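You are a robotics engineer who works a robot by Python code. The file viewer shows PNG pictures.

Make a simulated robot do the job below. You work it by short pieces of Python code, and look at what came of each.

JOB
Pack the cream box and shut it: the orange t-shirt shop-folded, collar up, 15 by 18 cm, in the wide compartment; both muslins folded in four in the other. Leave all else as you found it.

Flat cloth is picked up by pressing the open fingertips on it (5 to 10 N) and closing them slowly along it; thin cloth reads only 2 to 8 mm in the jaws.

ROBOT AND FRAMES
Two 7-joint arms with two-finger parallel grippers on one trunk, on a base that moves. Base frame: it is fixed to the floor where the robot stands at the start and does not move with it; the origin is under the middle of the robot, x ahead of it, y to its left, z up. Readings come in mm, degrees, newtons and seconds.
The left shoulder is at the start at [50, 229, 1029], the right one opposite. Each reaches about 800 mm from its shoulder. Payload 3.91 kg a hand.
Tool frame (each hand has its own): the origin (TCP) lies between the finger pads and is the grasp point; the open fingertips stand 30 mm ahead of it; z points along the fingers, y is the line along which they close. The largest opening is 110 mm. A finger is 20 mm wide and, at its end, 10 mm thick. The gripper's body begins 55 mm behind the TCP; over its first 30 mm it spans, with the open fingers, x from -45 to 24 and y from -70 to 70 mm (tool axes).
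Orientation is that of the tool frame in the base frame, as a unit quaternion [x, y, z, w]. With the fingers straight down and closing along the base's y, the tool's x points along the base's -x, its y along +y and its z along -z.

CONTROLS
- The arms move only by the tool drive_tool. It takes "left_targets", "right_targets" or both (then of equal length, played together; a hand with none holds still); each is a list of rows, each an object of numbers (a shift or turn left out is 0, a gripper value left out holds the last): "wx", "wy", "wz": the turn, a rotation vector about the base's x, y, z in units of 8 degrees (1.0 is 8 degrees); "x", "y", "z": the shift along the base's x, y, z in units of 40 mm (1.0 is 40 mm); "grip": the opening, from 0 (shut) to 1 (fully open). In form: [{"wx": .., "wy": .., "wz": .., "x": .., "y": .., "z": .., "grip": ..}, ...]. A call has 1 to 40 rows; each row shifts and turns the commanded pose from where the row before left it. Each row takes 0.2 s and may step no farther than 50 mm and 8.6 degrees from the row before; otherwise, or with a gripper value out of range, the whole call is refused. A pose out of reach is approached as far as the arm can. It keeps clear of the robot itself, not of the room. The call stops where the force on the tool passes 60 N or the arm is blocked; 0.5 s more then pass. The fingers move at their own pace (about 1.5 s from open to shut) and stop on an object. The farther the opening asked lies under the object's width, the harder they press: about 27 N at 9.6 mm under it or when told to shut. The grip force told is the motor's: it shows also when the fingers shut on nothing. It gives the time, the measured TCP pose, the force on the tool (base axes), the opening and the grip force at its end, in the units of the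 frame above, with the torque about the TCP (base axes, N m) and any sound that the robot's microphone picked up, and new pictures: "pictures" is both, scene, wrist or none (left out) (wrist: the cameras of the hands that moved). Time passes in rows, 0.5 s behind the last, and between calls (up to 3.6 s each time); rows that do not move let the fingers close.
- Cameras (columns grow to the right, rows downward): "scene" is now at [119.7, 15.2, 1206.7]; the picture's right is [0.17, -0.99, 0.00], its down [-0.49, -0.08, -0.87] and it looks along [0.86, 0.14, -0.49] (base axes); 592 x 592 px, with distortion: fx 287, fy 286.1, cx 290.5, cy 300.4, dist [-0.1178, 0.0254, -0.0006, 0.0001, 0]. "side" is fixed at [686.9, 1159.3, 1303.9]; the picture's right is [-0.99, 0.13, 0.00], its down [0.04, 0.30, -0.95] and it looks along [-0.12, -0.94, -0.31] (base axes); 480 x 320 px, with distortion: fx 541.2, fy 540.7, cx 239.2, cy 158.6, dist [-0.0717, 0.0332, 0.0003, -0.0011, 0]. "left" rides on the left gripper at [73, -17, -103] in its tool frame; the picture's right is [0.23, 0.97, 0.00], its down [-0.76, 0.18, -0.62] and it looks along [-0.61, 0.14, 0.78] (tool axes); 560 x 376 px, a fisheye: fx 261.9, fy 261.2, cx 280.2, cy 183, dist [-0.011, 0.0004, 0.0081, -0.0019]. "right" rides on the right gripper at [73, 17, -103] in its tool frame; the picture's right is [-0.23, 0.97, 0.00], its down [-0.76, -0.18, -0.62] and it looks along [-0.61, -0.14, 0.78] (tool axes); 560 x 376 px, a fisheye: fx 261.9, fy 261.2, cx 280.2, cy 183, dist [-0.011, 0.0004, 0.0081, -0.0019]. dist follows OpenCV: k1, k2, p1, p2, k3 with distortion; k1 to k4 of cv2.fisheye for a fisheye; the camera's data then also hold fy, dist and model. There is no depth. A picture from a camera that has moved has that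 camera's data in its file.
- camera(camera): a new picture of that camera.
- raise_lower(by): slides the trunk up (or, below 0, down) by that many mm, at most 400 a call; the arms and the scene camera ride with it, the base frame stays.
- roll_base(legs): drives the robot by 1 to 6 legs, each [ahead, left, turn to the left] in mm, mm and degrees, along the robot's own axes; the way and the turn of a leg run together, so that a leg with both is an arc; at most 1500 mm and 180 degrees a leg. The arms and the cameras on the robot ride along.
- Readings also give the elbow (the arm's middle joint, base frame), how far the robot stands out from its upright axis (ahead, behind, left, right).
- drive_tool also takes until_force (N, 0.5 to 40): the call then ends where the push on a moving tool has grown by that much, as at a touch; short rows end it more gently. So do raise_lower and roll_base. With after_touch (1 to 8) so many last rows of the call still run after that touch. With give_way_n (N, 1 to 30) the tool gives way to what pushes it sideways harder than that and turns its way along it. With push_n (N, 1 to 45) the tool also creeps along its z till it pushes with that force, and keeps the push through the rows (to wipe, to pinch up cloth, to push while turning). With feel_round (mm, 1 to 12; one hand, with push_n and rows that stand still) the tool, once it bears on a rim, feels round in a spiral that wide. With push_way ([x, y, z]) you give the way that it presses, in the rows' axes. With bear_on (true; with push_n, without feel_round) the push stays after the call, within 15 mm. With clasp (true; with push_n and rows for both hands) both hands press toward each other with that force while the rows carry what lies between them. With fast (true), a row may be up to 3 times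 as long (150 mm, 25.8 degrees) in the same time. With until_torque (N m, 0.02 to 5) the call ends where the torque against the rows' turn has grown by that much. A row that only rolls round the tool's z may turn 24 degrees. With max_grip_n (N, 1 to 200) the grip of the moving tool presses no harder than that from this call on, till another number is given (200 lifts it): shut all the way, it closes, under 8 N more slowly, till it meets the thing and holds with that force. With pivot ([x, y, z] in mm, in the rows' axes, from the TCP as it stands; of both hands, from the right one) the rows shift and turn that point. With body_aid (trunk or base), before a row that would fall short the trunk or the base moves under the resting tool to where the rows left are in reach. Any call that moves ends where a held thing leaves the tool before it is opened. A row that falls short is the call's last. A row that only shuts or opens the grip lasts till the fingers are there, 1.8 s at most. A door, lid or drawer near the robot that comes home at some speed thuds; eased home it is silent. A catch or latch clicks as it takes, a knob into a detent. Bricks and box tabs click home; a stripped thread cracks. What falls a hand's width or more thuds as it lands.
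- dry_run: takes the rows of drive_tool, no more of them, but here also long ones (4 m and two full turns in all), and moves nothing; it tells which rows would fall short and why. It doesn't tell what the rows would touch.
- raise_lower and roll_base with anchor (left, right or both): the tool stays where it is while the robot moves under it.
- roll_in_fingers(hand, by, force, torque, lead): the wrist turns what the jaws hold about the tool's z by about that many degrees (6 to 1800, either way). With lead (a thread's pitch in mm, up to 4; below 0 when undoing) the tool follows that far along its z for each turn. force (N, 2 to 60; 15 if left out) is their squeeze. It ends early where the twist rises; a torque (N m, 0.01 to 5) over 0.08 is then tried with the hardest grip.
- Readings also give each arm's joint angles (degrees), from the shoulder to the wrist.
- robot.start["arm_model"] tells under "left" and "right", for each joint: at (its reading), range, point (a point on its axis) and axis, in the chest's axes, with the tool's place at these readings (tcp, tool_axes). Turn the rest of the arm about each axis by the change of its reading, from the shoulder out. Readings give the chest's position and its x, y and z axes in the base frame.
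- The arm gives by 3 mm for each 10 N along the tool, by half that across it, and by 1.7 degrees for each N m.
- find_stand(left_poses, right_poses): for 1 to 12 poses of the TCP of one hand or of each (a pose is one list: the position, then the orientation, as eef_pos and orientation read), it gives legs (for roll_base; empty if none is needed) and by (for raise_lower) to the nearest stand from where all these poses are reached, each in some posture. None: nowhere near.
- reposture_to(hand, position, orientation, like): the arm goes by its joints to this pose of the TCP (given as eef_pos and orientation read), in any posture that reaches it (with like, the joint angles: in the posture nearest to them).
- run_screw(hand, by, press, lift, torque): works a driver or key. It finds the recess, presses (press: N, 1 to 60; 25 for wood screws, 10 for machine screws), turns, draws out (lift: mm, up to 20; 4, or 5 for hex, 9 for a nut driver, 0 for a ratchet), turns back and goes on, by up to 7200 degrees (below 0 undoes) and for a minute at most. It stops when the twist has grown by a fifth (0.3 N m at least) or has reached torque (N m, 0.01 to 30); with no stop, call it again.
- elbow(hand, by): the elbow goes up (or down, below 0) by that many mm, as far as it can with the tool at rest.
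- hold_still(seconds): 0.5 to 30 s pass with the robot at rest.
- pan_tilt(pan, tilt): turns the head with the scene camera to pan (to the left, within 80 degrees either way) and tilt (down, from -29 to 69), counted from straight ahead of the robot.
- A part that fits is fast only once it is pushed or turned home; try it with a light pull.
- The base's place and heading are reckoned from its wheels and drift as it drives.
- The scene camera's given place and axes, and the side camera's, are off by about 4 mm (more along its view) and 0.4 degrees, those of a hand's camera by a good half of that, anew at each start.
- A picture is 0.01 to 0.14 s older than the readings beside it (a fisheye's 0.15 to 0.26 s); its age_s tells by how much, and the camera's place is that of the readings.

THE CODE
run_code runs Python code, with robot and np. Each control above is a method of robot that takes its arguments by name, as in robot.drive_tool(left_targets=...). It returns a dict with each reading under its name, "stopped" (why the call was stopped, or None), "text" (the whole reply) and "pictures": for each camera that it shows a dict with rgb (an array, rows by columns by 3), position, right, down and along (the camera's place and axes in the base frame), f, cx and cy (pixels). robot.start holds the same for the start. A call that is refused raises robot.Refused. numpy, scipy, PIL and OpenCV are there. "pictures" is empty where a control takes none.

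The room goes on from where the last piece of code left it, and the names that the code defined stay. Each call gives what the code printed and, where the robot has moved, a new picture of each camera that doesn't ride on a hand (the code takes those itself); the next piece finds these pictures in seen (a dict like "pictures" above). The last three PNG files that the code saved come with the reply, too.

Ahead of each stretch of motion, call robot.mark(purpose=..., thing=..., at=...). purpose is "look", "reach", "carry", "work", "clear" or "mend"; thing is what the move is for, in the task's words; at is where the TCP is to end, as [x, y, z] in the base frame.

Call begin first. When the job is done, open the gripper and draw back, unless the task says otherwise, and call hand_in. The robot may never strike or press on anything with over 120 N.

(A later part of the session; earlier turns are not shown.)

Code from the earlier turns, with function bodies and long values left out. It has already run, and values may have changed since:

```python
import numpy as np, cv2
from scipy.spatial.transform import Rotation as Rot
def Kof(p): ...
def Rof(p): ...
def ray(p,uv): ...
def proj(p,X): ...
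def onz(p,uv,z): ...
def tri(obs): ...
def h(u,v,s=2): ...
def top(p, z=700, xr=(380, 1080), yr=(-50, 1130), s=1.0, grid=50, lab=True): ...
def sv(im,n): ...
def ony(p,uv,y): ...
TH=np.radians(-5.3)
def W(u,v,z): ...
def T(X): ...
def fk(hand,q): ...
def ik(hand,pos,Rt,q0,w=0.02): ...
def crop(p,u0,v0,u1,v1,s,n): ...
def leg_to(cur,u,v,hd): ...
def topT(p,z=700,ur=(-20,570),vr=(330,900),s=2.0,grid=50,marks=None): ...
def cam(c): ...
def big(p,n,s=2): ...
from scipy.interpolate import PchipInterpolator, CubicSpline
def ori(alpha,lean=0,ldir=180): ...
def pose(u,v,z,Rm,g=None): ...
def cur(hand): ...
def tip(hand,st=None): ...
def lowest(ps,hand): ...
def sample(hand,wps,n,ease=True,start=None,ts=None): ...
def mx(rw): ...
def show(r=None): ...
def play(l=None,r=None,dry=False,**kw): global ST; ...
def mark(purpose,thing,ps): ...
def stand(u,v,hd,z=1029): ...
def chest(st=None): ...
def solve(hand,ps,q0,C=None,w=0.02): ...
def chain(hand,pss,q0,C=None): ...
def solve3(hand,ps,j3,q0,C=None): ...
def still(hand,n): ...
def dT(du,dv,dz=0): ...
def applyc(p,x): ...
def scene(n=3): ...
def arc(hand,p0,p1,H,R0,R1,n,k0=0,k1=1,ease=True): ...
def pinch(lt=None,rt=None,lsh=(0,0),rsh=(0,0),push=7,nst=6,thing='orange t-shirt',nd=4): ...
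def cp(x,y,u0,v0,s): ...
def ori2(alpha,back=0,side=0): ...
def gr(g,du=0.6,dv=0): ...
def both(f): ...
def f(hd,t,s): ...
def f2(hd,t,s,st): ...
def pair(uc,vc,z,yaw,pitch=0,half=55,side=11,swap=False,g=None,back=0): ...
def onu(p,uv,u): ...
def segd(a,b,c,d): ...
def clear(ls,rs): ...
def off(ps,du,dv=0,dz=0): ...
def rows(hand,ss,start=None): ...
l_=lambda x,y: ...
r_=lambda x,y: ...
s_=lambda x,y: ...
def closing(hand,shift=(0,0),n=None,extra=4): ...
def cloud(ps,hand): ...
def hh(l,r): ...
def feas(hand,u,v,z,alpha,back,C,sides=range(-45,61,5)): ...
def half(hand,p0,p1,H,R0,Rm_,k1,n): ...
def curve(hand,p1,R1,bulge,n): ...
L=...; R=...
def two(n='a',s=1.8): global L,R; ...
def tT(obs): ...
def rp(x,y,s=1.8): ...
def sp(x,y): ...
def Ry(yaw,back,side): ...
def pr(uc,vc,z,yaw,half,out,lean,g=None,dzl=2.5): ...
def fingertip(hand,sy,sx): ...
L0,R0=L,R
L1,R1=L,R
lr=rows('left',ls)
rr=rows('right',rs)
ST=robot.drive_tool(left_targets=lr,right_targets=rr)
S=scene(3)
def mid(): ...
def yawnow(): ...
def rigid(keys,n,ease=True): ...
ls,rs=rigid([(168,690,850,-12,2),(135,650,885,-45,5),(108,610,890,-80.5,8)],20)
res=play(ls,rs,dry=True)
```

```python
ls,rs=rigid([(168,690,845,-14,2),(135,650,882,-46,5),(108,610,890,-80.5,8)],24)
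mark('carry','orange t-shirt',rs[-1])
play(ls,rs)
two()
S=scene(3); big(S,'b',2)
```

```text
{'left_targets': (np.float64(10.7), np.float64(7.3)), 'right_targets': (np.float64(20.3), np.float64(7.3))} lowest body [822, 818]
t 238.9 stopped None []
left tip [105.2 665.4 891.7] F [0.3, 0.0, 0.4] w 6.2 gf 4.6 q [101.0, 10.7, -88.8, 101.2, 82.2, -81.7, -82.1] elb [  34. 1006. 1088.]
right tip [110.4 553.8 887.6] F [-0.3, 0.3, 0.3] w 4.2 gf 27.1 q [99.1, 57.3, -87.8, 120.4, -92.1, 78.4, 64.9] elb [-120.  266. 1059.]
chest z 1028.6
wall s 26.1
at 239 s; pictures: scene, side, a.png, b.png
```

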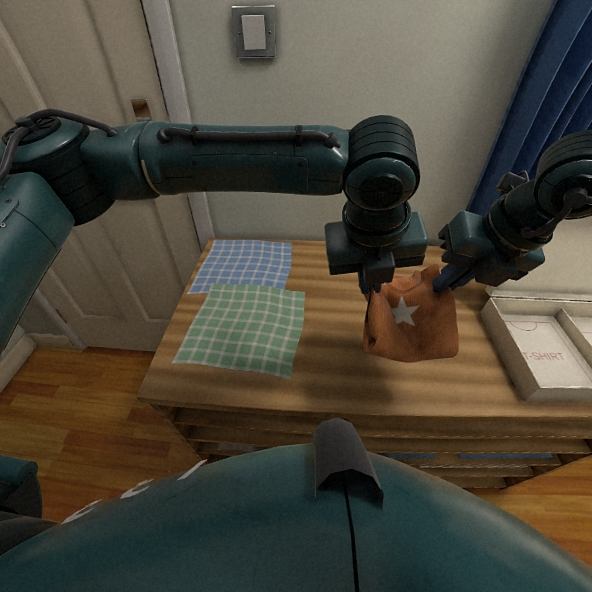

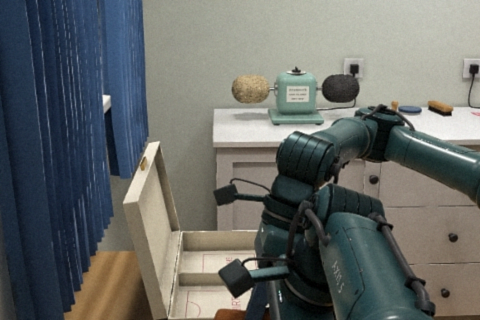

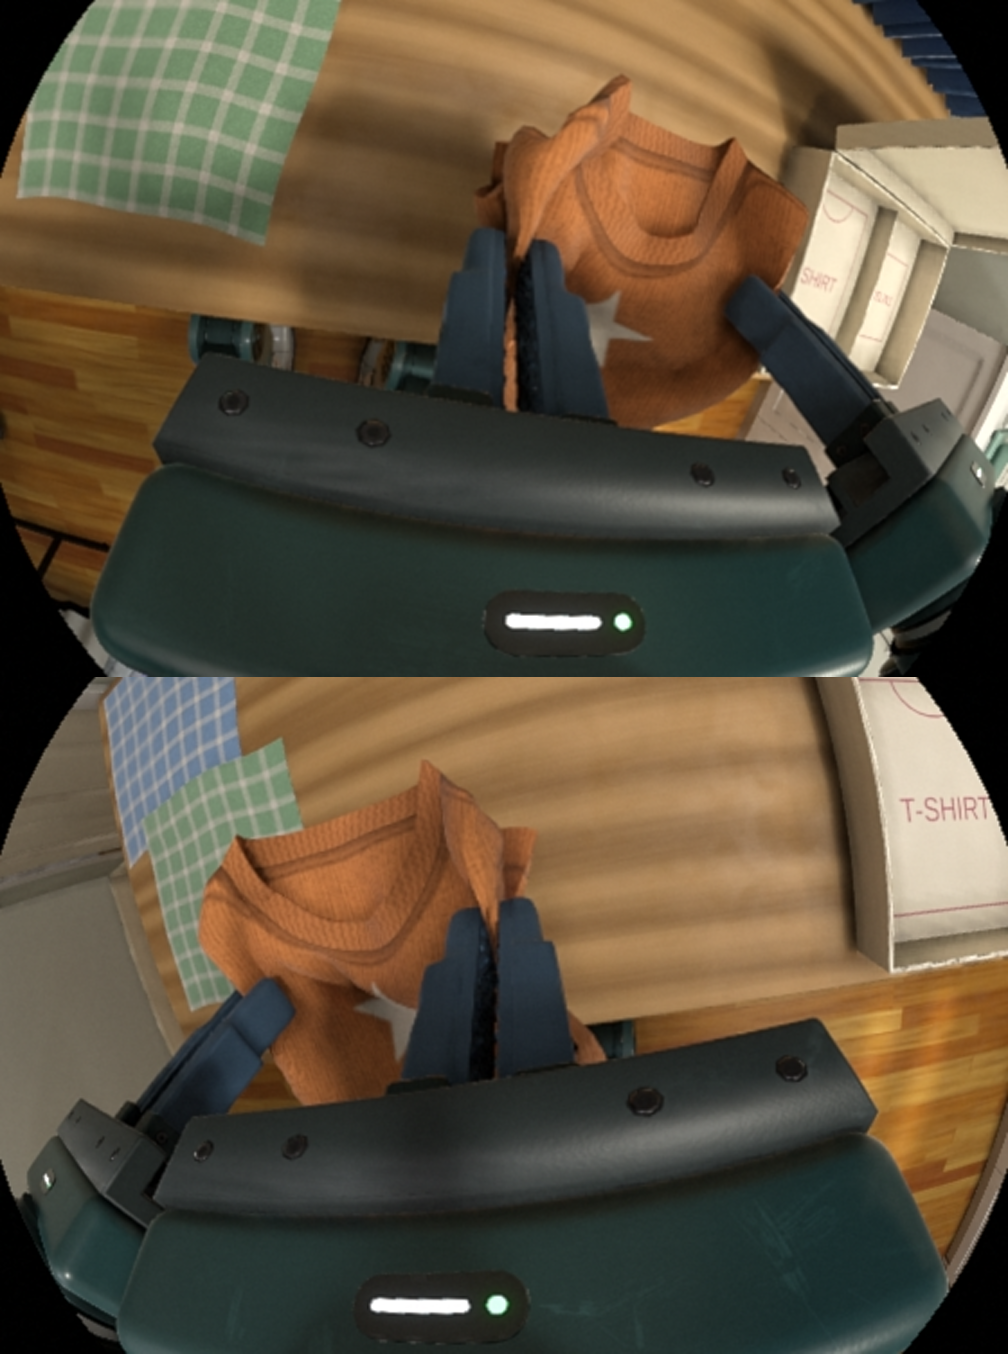

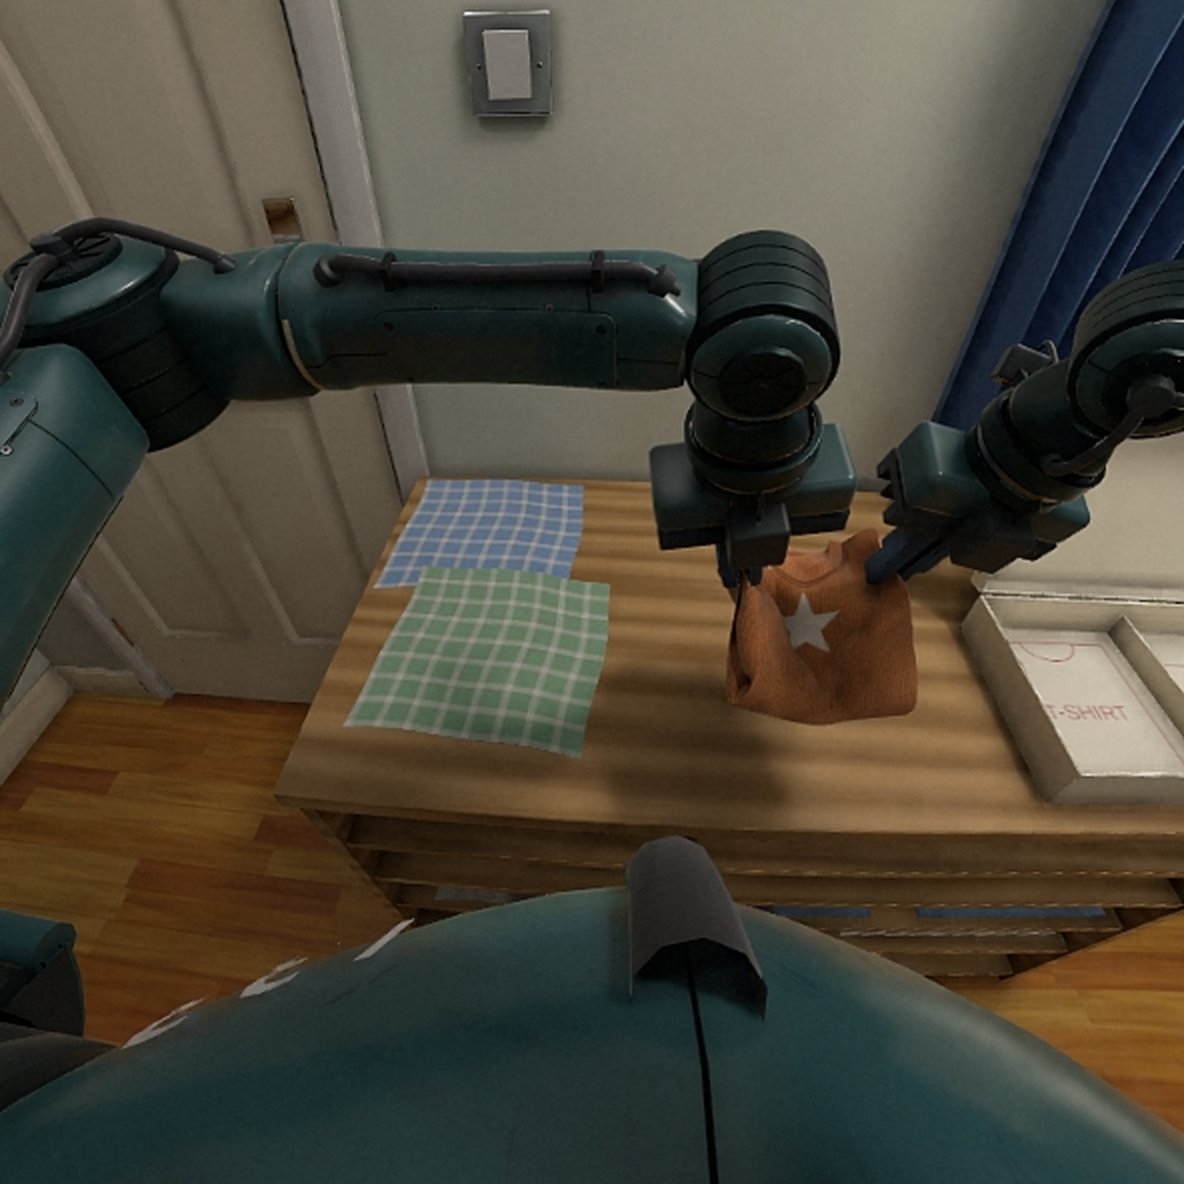

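```python
def oncyl(p,uv,rad):
    d=ray(p,np.array([uv]))[0]; m=mid(); best=[]
    for t in np.arange(250,800,1.):
        X=T(p['position']+d*t); best.append((abs(np.hypot(X[0]-m[0],X[2]-m[2])-rad),X))
    e=np.array([b[0] for b in best]); idx=[i for i in range(1,len(e)-1) if e[i]<=e[i-1] and e[i]<e[i+1]]
    return [(best[i][1].round(),round(e[i],1)) for i in idx]
for uv in [(735,706),(825,722),(914,710)]: print(oncyl(S,h(*uv),112))
b=T(ST['robot x, y, heading'][:2]); hd=ST['robot x, y, heading'][2]-np.degrees(TH)
leg=leg_to(ST['robot x, y, heading'],-331,b[1]-358,hd); print(leg)
robot.mark(purpose='carry',thing='orange t-shirt',at=[float(x) for x in (cur('right')[0]+dT(0,-358)).round(1)])
ST=robot.roll_base(legs=[leg]); show(); print(ST['robot x, y, heading'],T(ST['robot x, y, heading'][:2]))
two()
S=scene(4); big(S,'b',2)
sd=cam('side'); big(sd,'c',2.5)
```

```text
[(array([ -1., 670., 863.]), np.float64(0.1)), (array([ 46., 652., 796.]), np.float64(0.1))]
[(array([ 13., 594., 827.]), np.float64(2.0))]
[(array([ -1., 547., 865.]), np.float64(0.1)), (array([ 48., 500., 795.]), np.float64(0.1))]
[13.313856365742044, -357.75389936767834, 0.0]
t 242.6 stopped None []
left tip [102.1 314.8 891.4] F [0.4, -0.4, 0.6] w 6.2 gf 4.8 q [101.0, 10.7, -88.8, 101.2, 82.2, -81.8, -82.1] elb [  31.  655. 1088.]
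right tip [107.5 203.4 887.6] F [-0.3, 0.5, 0.0] w 4.2 gf 27.2 q [99.1, 57.3, -87.7, 120.3, -92.0, 78.4, 64.8] elb [-123.  -86. 1059.]
chest z 1028.6
[133.4, 443.8, -7.8] [-333.59559809  406.72444841]
at 243 s; pictures: scene, side, a.png, b.png, c.png
```

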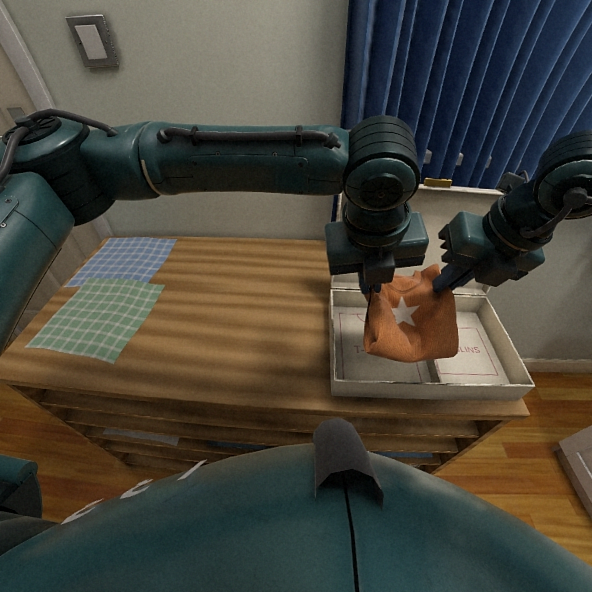

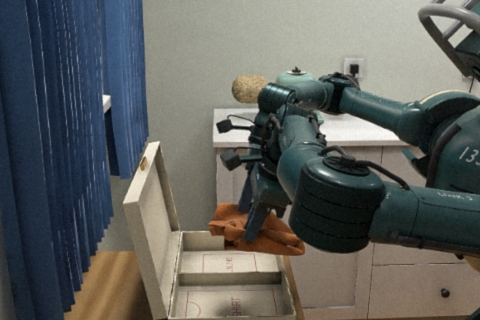

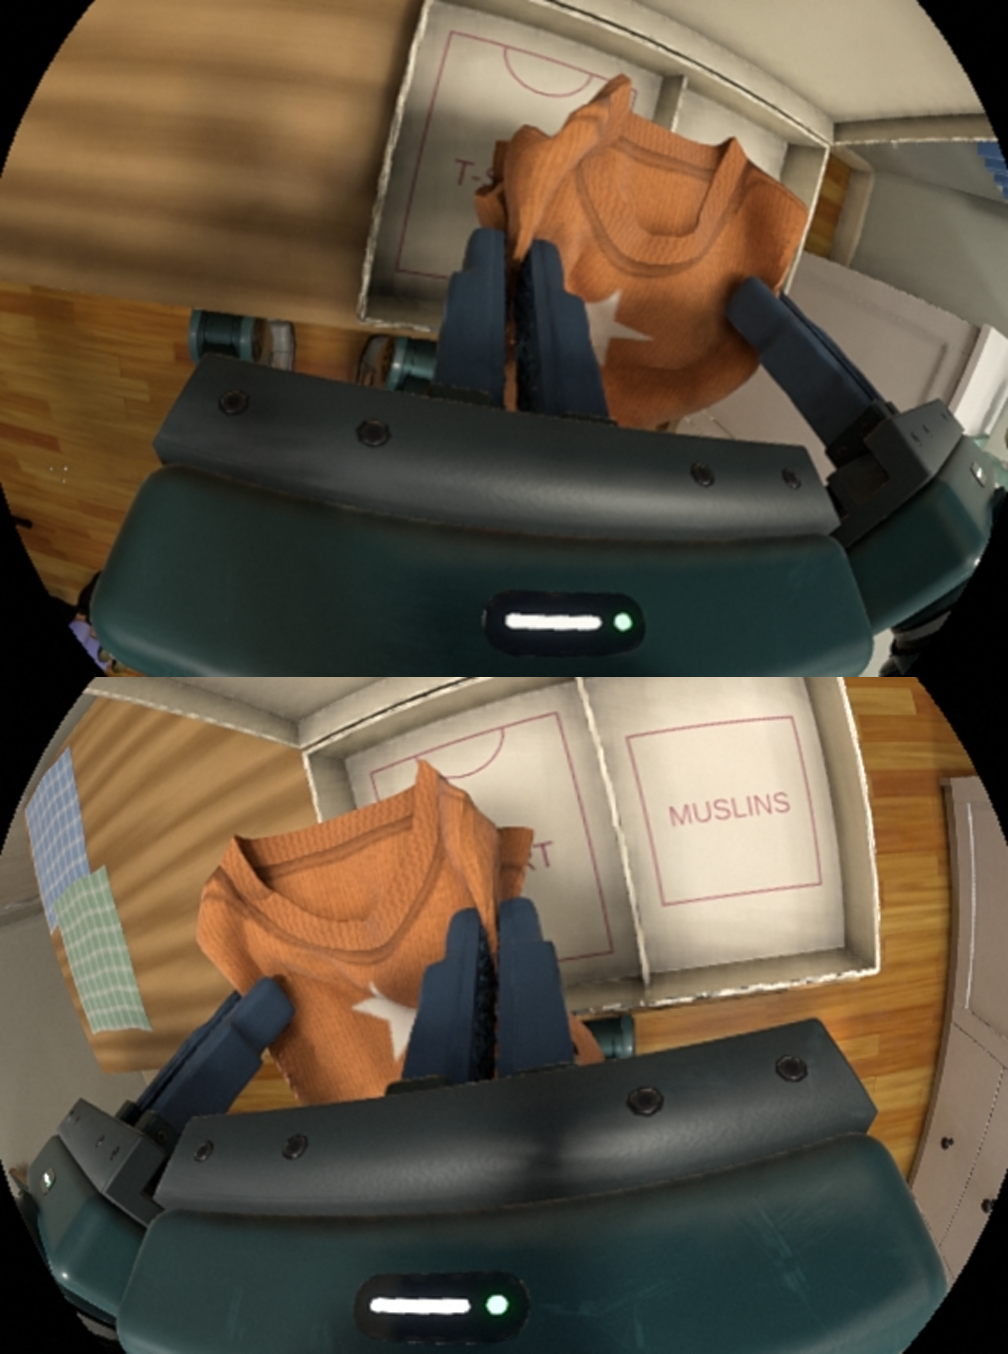

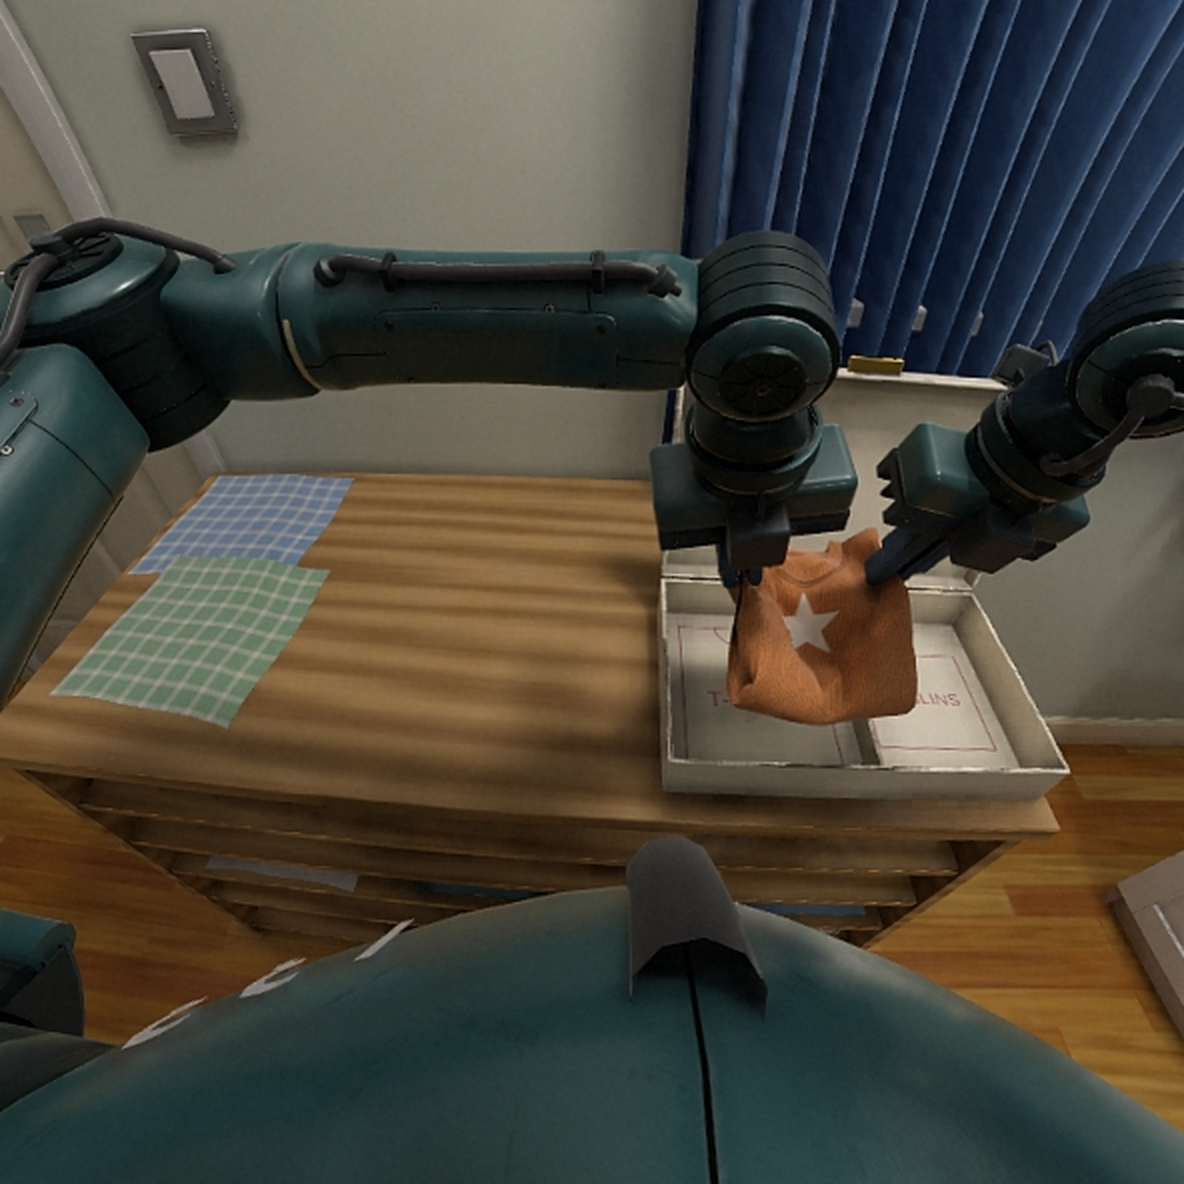

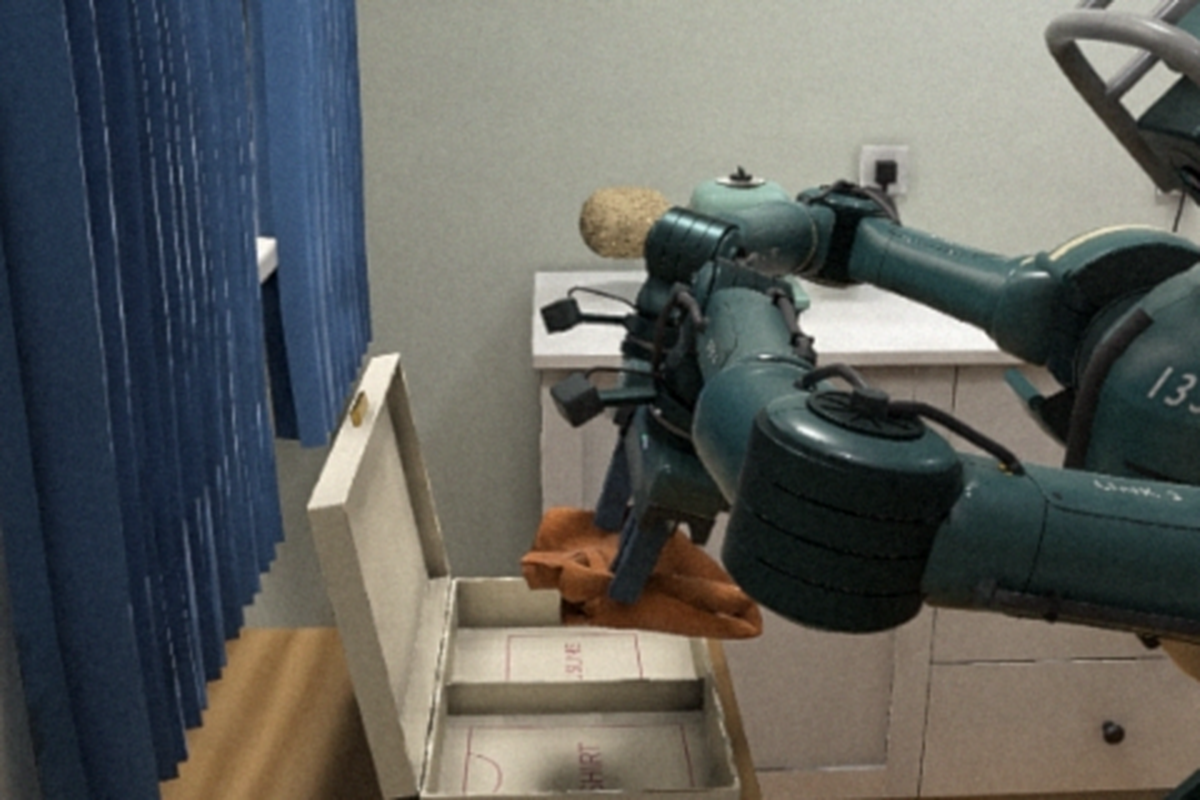

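```python
def pz(p,uv,z): return T(onz(p,np.array([uv]),z)[0]).round(1)
print('L print corners',pz(L,h(451,32,1.8),705),pz(L,h(397,272,1.8),705),pz(L,h(636,91,1.8),705))
print('L wall top near-left',pz(L,h(361,317,1.8),755),'left wall',pz(L,h(400,100,1.8),755),'far right',pz(L,h(831,146,1.8),755),'divider far',pz(L,h(683,76,1.8),748))
print('R print',pz(R,rp(371,773),702),pz(R,rp(557,713),702),pz(R,rp(612,952),702))
print('R far-left top',pz(R,rp(302,750),752),'divider',pz(R,rp(646,990),745),pz(R,rp(580,680),745),'near right top',pz(R,rp(879,972),752), pz(R,rp(600,1007),752))
print('R muslin print',[pz(R,rp(*x),702) for x in[(628,737),(793,717),(821,884),(662,905)]])
print('S',pz(S,h(662,760),752),pz(S,h(1069,771),752),pz(S,h(661,580),752))
sv(np.hstack([topT(L,755,(-20,280),(130,380),2.4,10),topT(R,748,(-20,280),(130,380),2.4,10)]),'a')
tT([(L,h(624,75,1.8)),(R,rp(235,836))]); tT([(L,h(733,139,1.8)),(R,rp(426,761))]); tT([(L,h(807,208,1.8)),(R,rp(500,835))])
```

```text
L print corners [216.8 332.1 705. ] [ 40.6 330.3 705. ] [218.4 184.8 705. ]
L wall top near-left [ 21.7 352.7 755. ] left wall [156.3 355.  755. ] far right [245.7  -1.3 755. ] divider far [232.6 174.1 748. ]
R print [220.  335.8 702. ] [219.6 188.2 702. ] [ 44.5 188.6 702. ]
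R far-left top [245.7 358.6 752. ] divider [ 28.1 167.3 745. ] [226.1 165.7 745. ] near right top [ 20.7   5.4 752. ] [ 23.5 197.9 752. ]
R muslin print [array([191.8, 145.7, 702. ]), array([191.7,  26.5, 702. ]), array([ 72.6,  26.9, 702. ]), array([ 72.8, 147.4, 702. ])]
S [ 16. 358. 752.] [ 14.   -2.4 752. ] [239.1 351.6 752. ]
[170.1 294.7 898.8] [[0.1, -0.2], [0.0, 0.1]]
[172.6 221.7 872.4] [[0.1, -0.2], [0.1, 0.2]]
[146.1 195.2 902.2] [[-2.6, 9.5], [-5.4, -14.0]]
at 243 s; pictures: a.png
```

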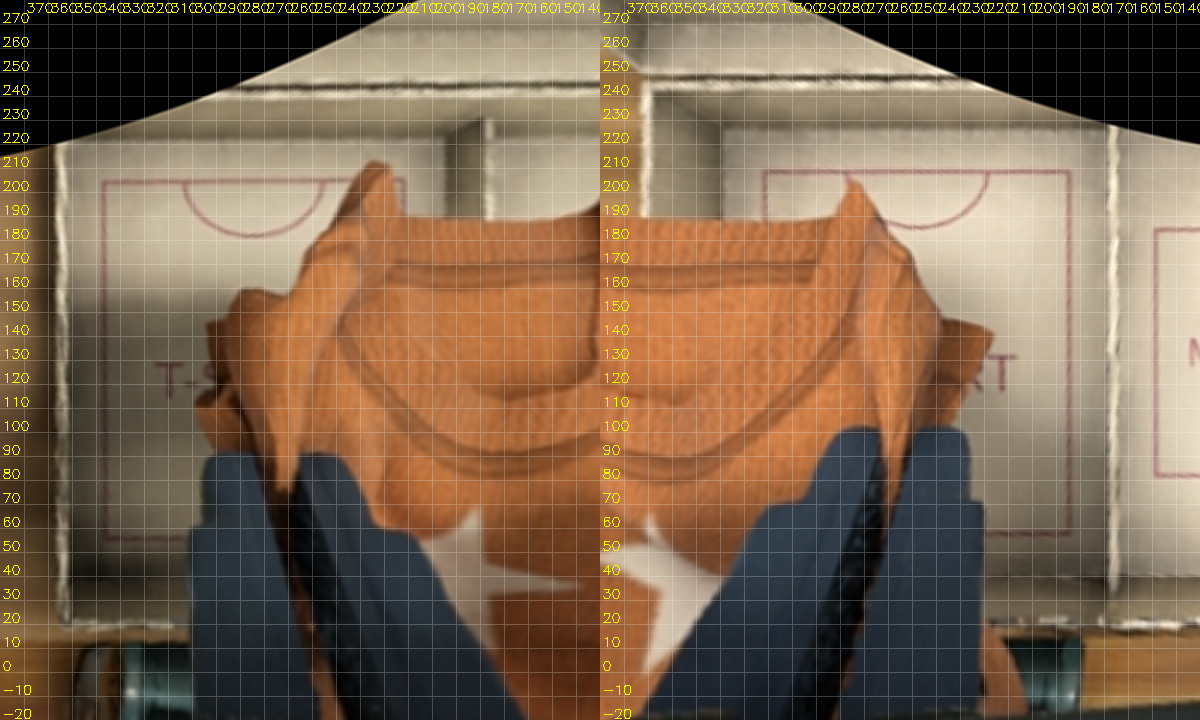

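```python
ls,rs=rigid([(146,259.5,850,0,0),(157,259.5,790,0,0),(157,259.5,738,0,0),(153,259.5,718,0,0)],16)
clear(ls[-1:],rs[-1:])
res=play(ls,rs,dry=True)
if 'every row' in res['text']:
    mark('carry','orange t-shirt',rs[-1])
    play(ls,rs)
    two()
    S=scene(4); crop(S,300,230,550,420,4,'b')
    sd=cam('side'); crop(sd,120,180,340,320,5,'c')
```

```text
[  84.    9. -102.   90.   66.  -66.  -86.] 0 [  81.   51.  -98.  107. -111.   59.   63.] 0 fore-L/hand-R 187.0 hand-L/fore-R 185.0 fore/fore 189.0 up 458.0 414.0
{'left_targets': (np.float64(19.6), np.float64(0.0)), 'right_targets': (np.float64(19.6), np.float64(0.0))} lowest body [772, 769]
every row is in reach
{'left_targets': (np.float64(19.6), np.float64(0.0)), 'right_targets': (np.float64(19.6), np.float64(0.0))} lowest body [772, 769]
t 246.6 stopped None []
left tip [150.3 315.9 721. ] F [0.7, 0.8, 2.0] w 6.2 gf 5.1 q [83.9, 8.6, -101.3, 89.6, 65.1, -66.6, -85.7] elb [ 35. 644. 992.]
right tip [156.4 204.  716.7] F [0.0, 0.5, 1.0] w 4.2 gf 27.3 q [80.6, 50.5, -97.9, 106.9, -111.1, 59.0, 62.5] elb [-95. -63. 991.]
chest z 1028.6
wall s 19.2
at 247 s; pictures: scene, side, a.png, b.png, c.png
```

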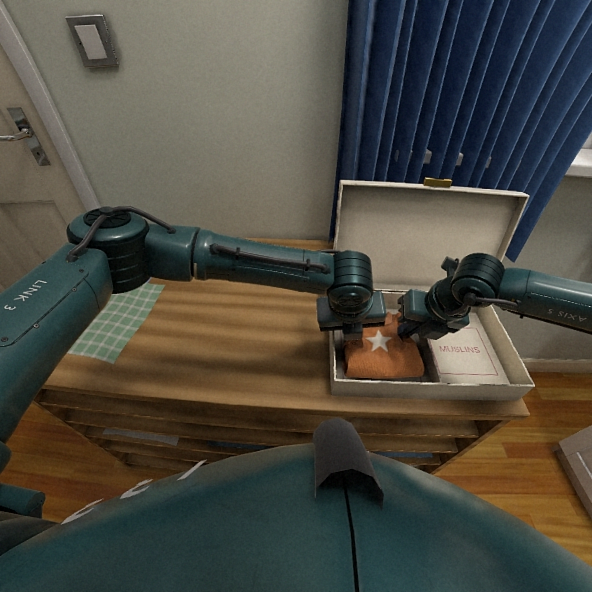

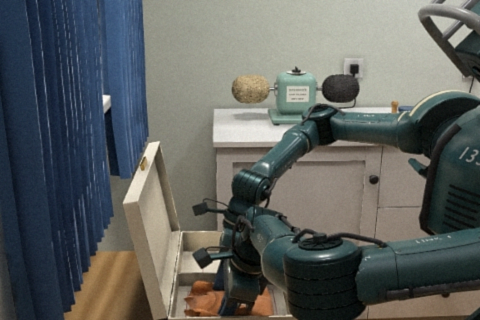

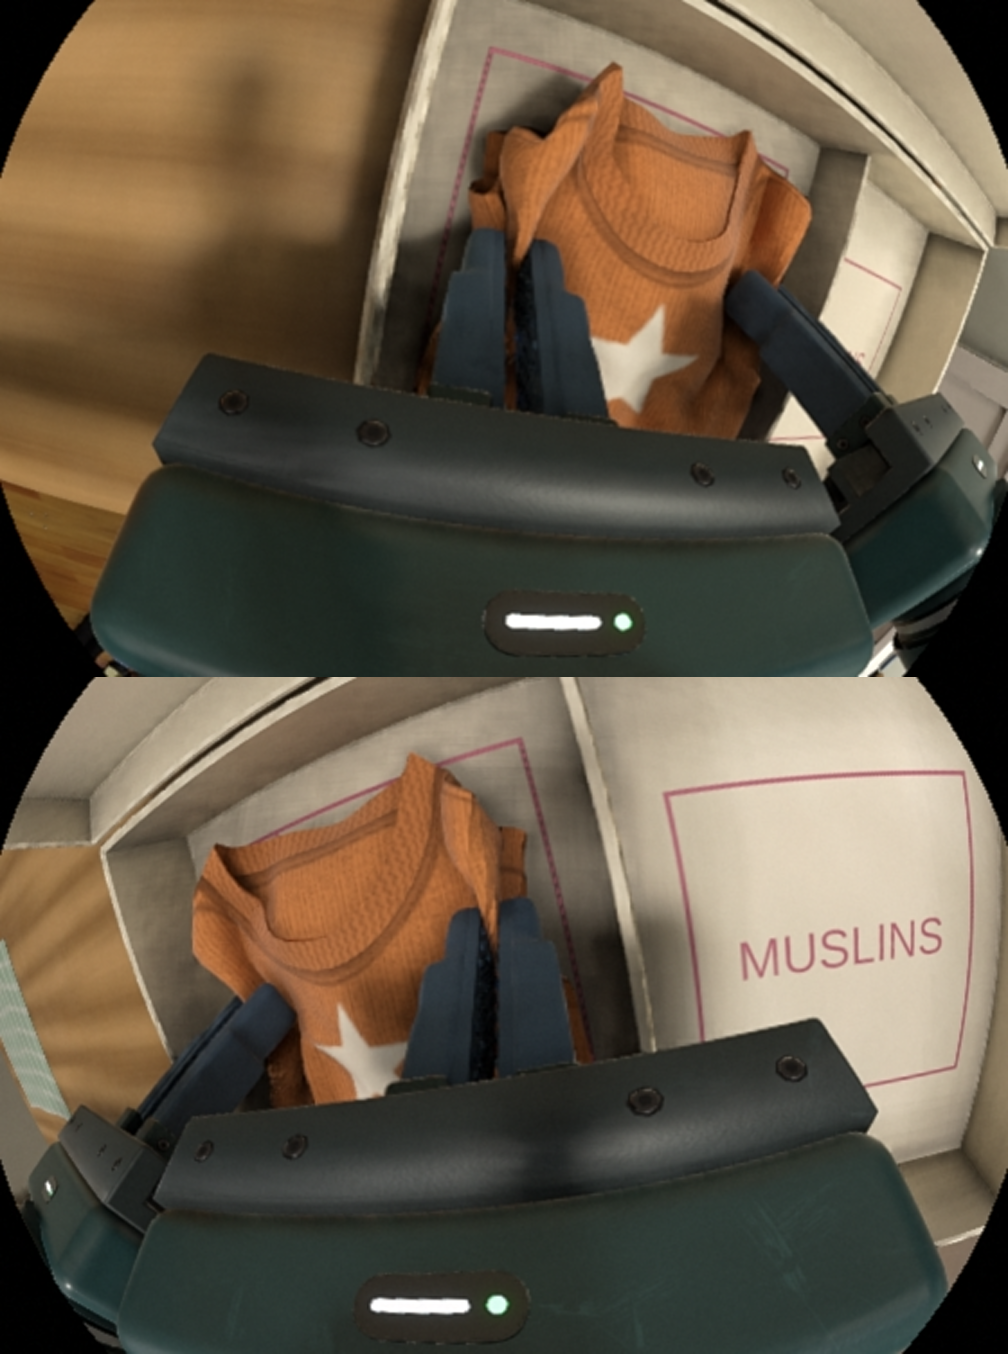

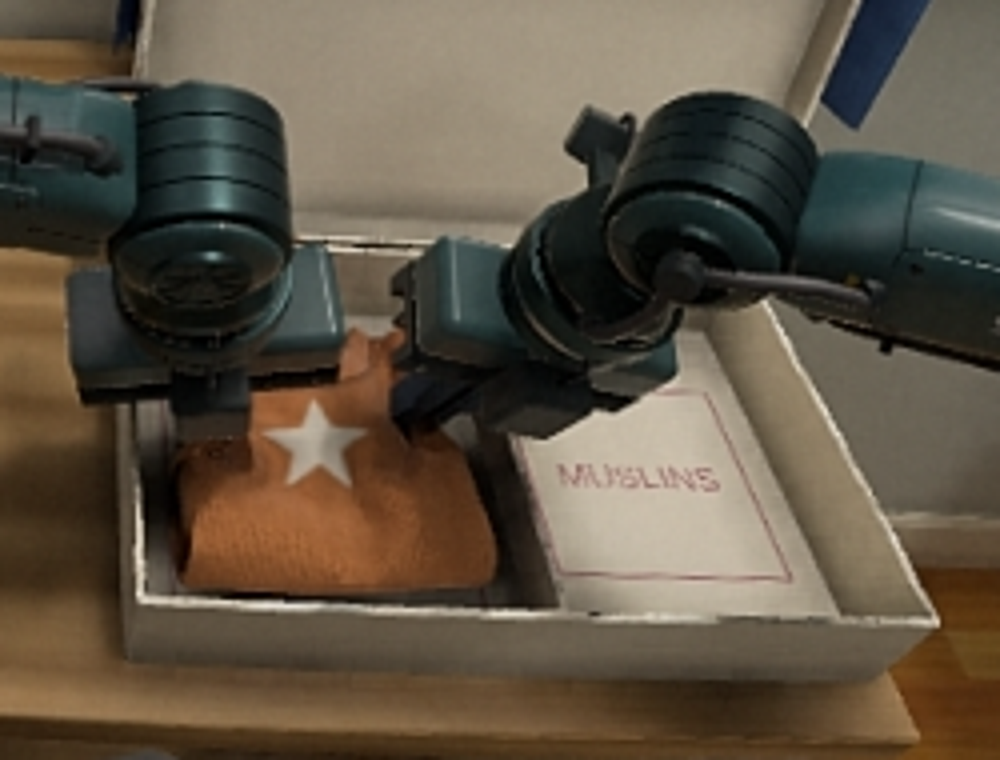

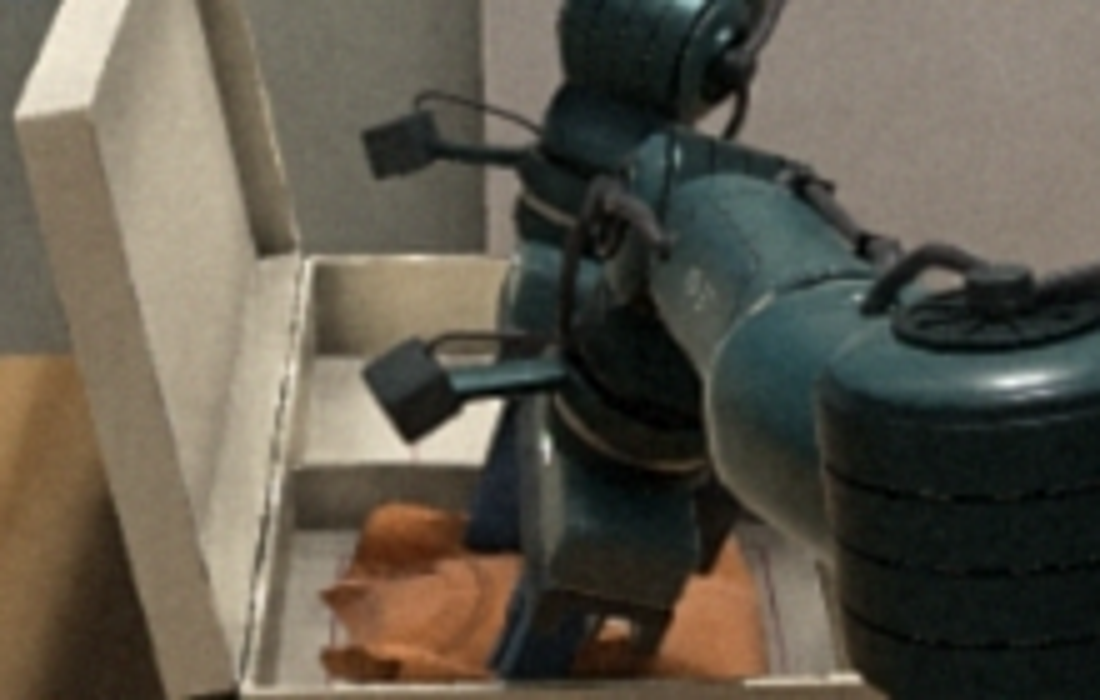

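```python
def g_(ps,g): return (ps[0],ps[1],g)
cl,cr=cur('left'),cur('right')
lw=[g_(off(cl,0,0,1),12),g_(off(cl,-1,0,5),24),g_(off(cl,-4,2,30),24),g_(off(cl,-18,8,85),26)]
rw=[g_(off(cr,0,0,1),12),g_(off(cr,-1,0,5),24),g_(off(cr,-4,-2,30),24),g_(off(cr,-18,-8,85),26)]
ts=[.2,.42,.7,1]
ls=sample('left',lw,10,ease=False,ts=ts); rs=sample('right',rw,10,ease=False,ts=ts)
mark('clear','orange t-shirt',rs[-1])
play(ls,rs)
two()
S=scene(4); crop(S,300,230,550,420,4,'b')
sd=cam('side'); crop(sd,120,180,340,320,5,'c')
```

```text
{'left_targets': (np.float64(22.9), np.float64(0.0)), 'right_targets': (np.float64(22.9), np.float64(0.0))} lowest body [773, 770]
t 253.9 stopped None []
left tip [132.2 323.7 804.8] F [0.3, 0.0, 0.5] w 25.4 gf 0.1 q [92.7, 11.8, -96.1, 98.1, 73.0, -73.7, -84.2] elb [  35.  661. 1040.]
right tip [137.9 196.1 801.1] F [0.0, 0.6, 0.3] w 25.6 gf 0.0 q [89.7, 55.8, -93.7, 114.7, -102.2, 68.1, 61.9] elb [-113.  -80. 1025.]
chest z 1027.7
wall s 27.6
at 254 s; pictures: scene, side, a.png, b.png, c.png
```

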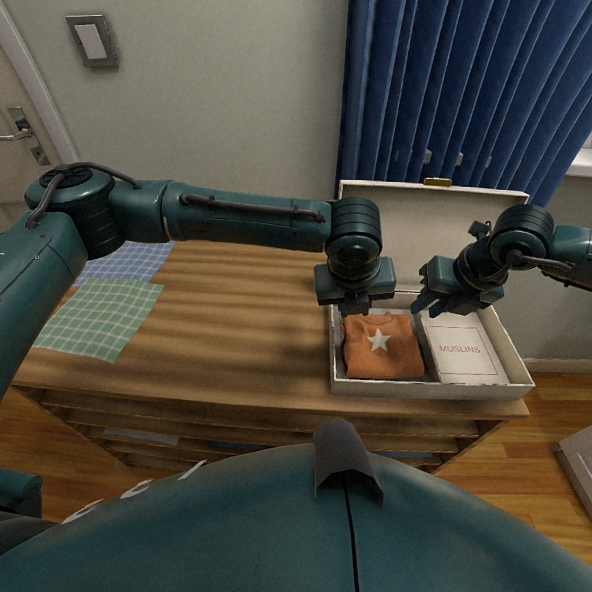

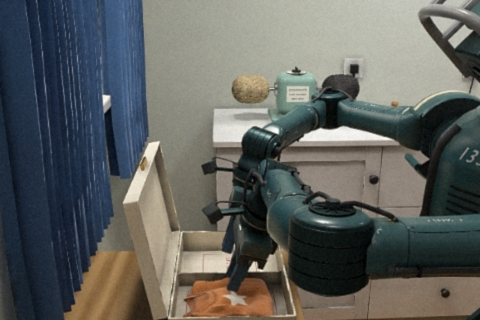

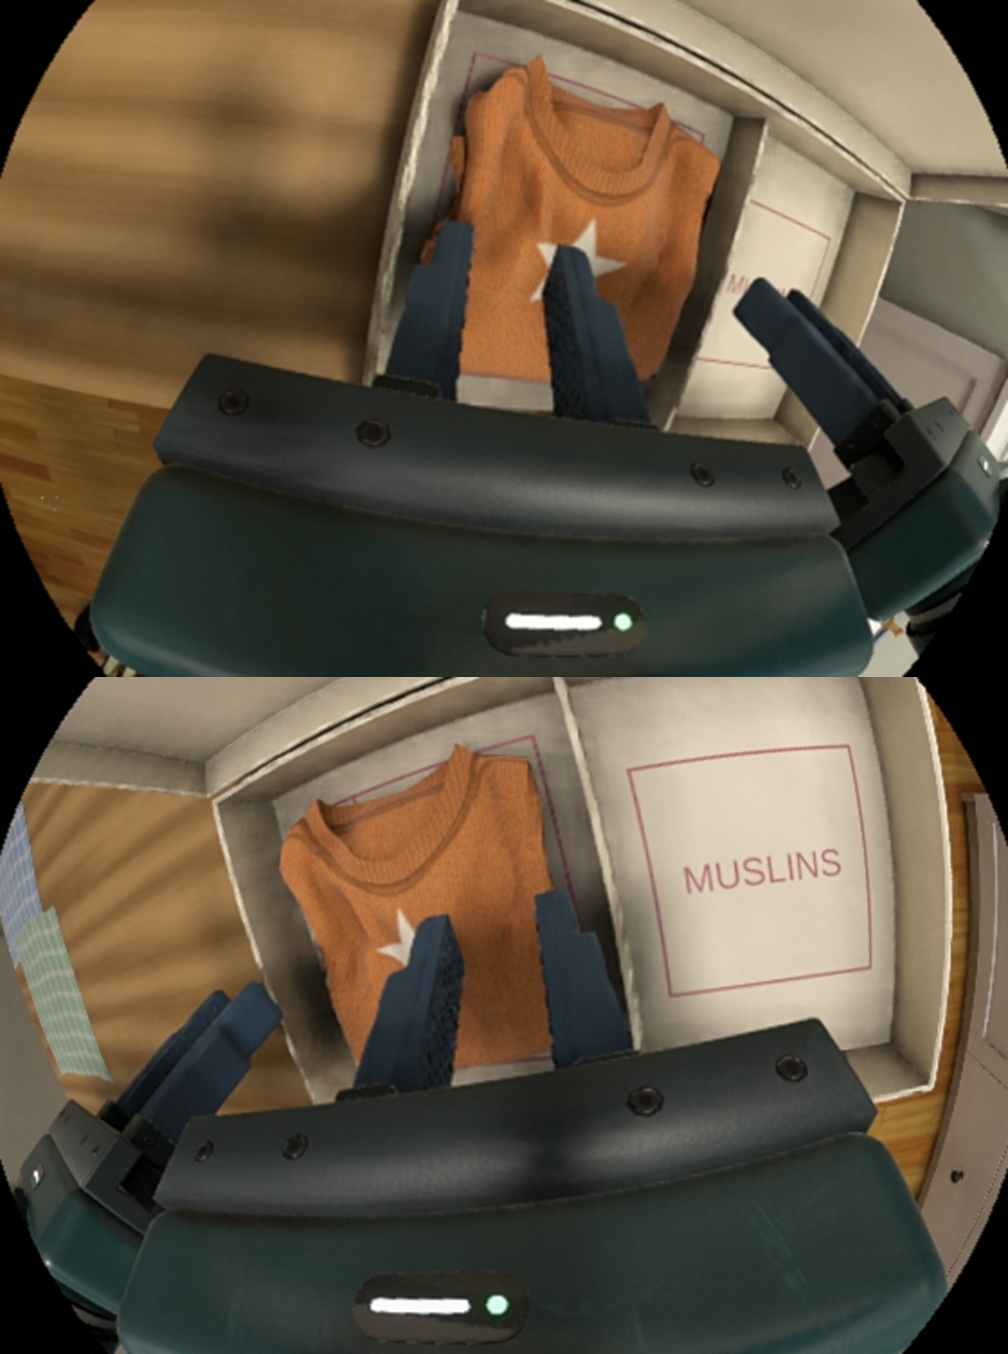

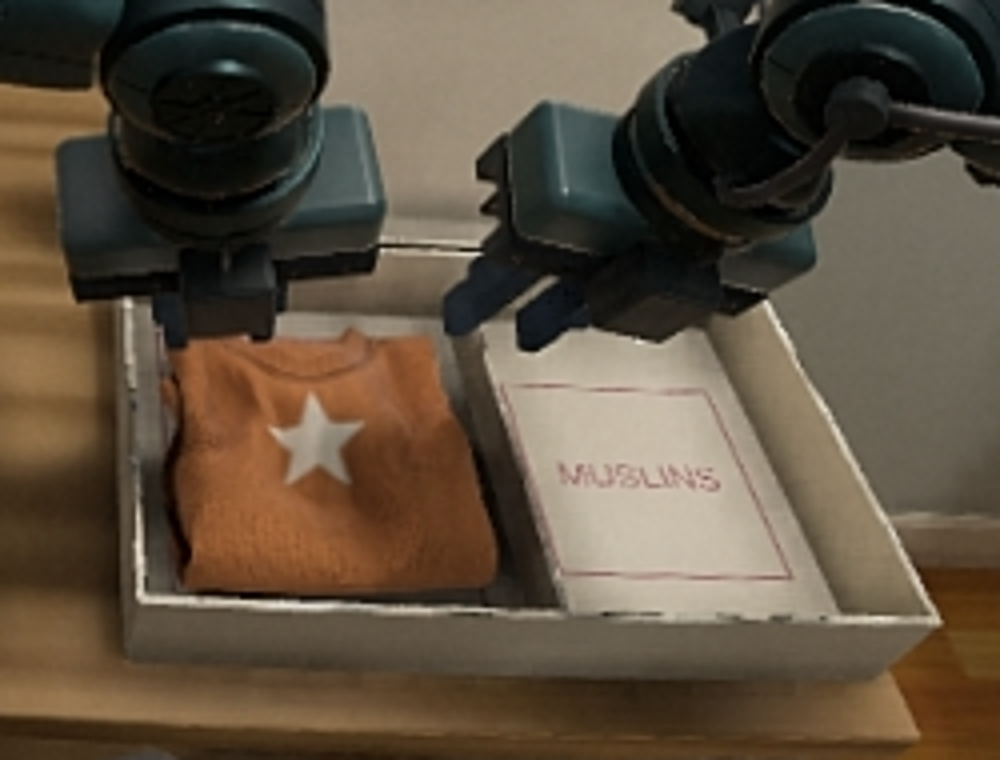

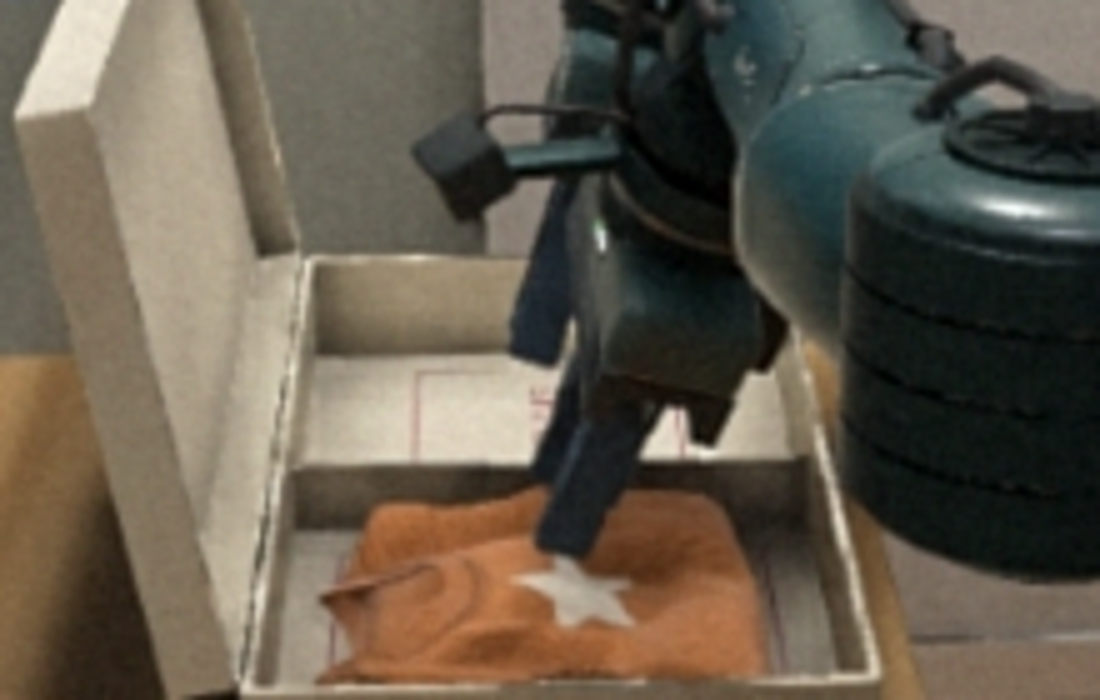

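```python
sv(np.hstack([topT(L,720,(0,260),(150,370),2.8,10),topT(R,716,(0,260),(150,370),2.8,10)]),'a')
tT([(L,h(539,56,1.8)),(R,rp(317,799))]); tT([(L,h(663,102,1.8)),(R,rp(459,743))]); tT([(L,h(720,160,1.8)),(R,rp(529,758))])
tT([(L,h(596,218,1.8)),(R,rp(402,908))])
print(pz(L,h(500,377,1.8),715),pz(L,h(650,378,1.8),715),pz(R,rp(490,1066),712))
crop(L,200,0,440,240,5,'b')
```

```text
[220.7 306.2 723.9] [[0.2, -0.5], [0.2, 0.4]]
[224.9 223.5 709.8] [[-0.0, 0.1], [-0.0, -0.1]]
[202.6 187.3 729.6] [[0.1, -0.4], [0.2, 0.5]]
[148.8 262.6 741.5] [[0.1, -0.4], [0.1, 0.4]]
[ 44.8 278.8 715. ] [ 54.5 173.6 715. ] [ 44.4 253.5 712. ]
at 254 s; pictures: a.png, b.png
```

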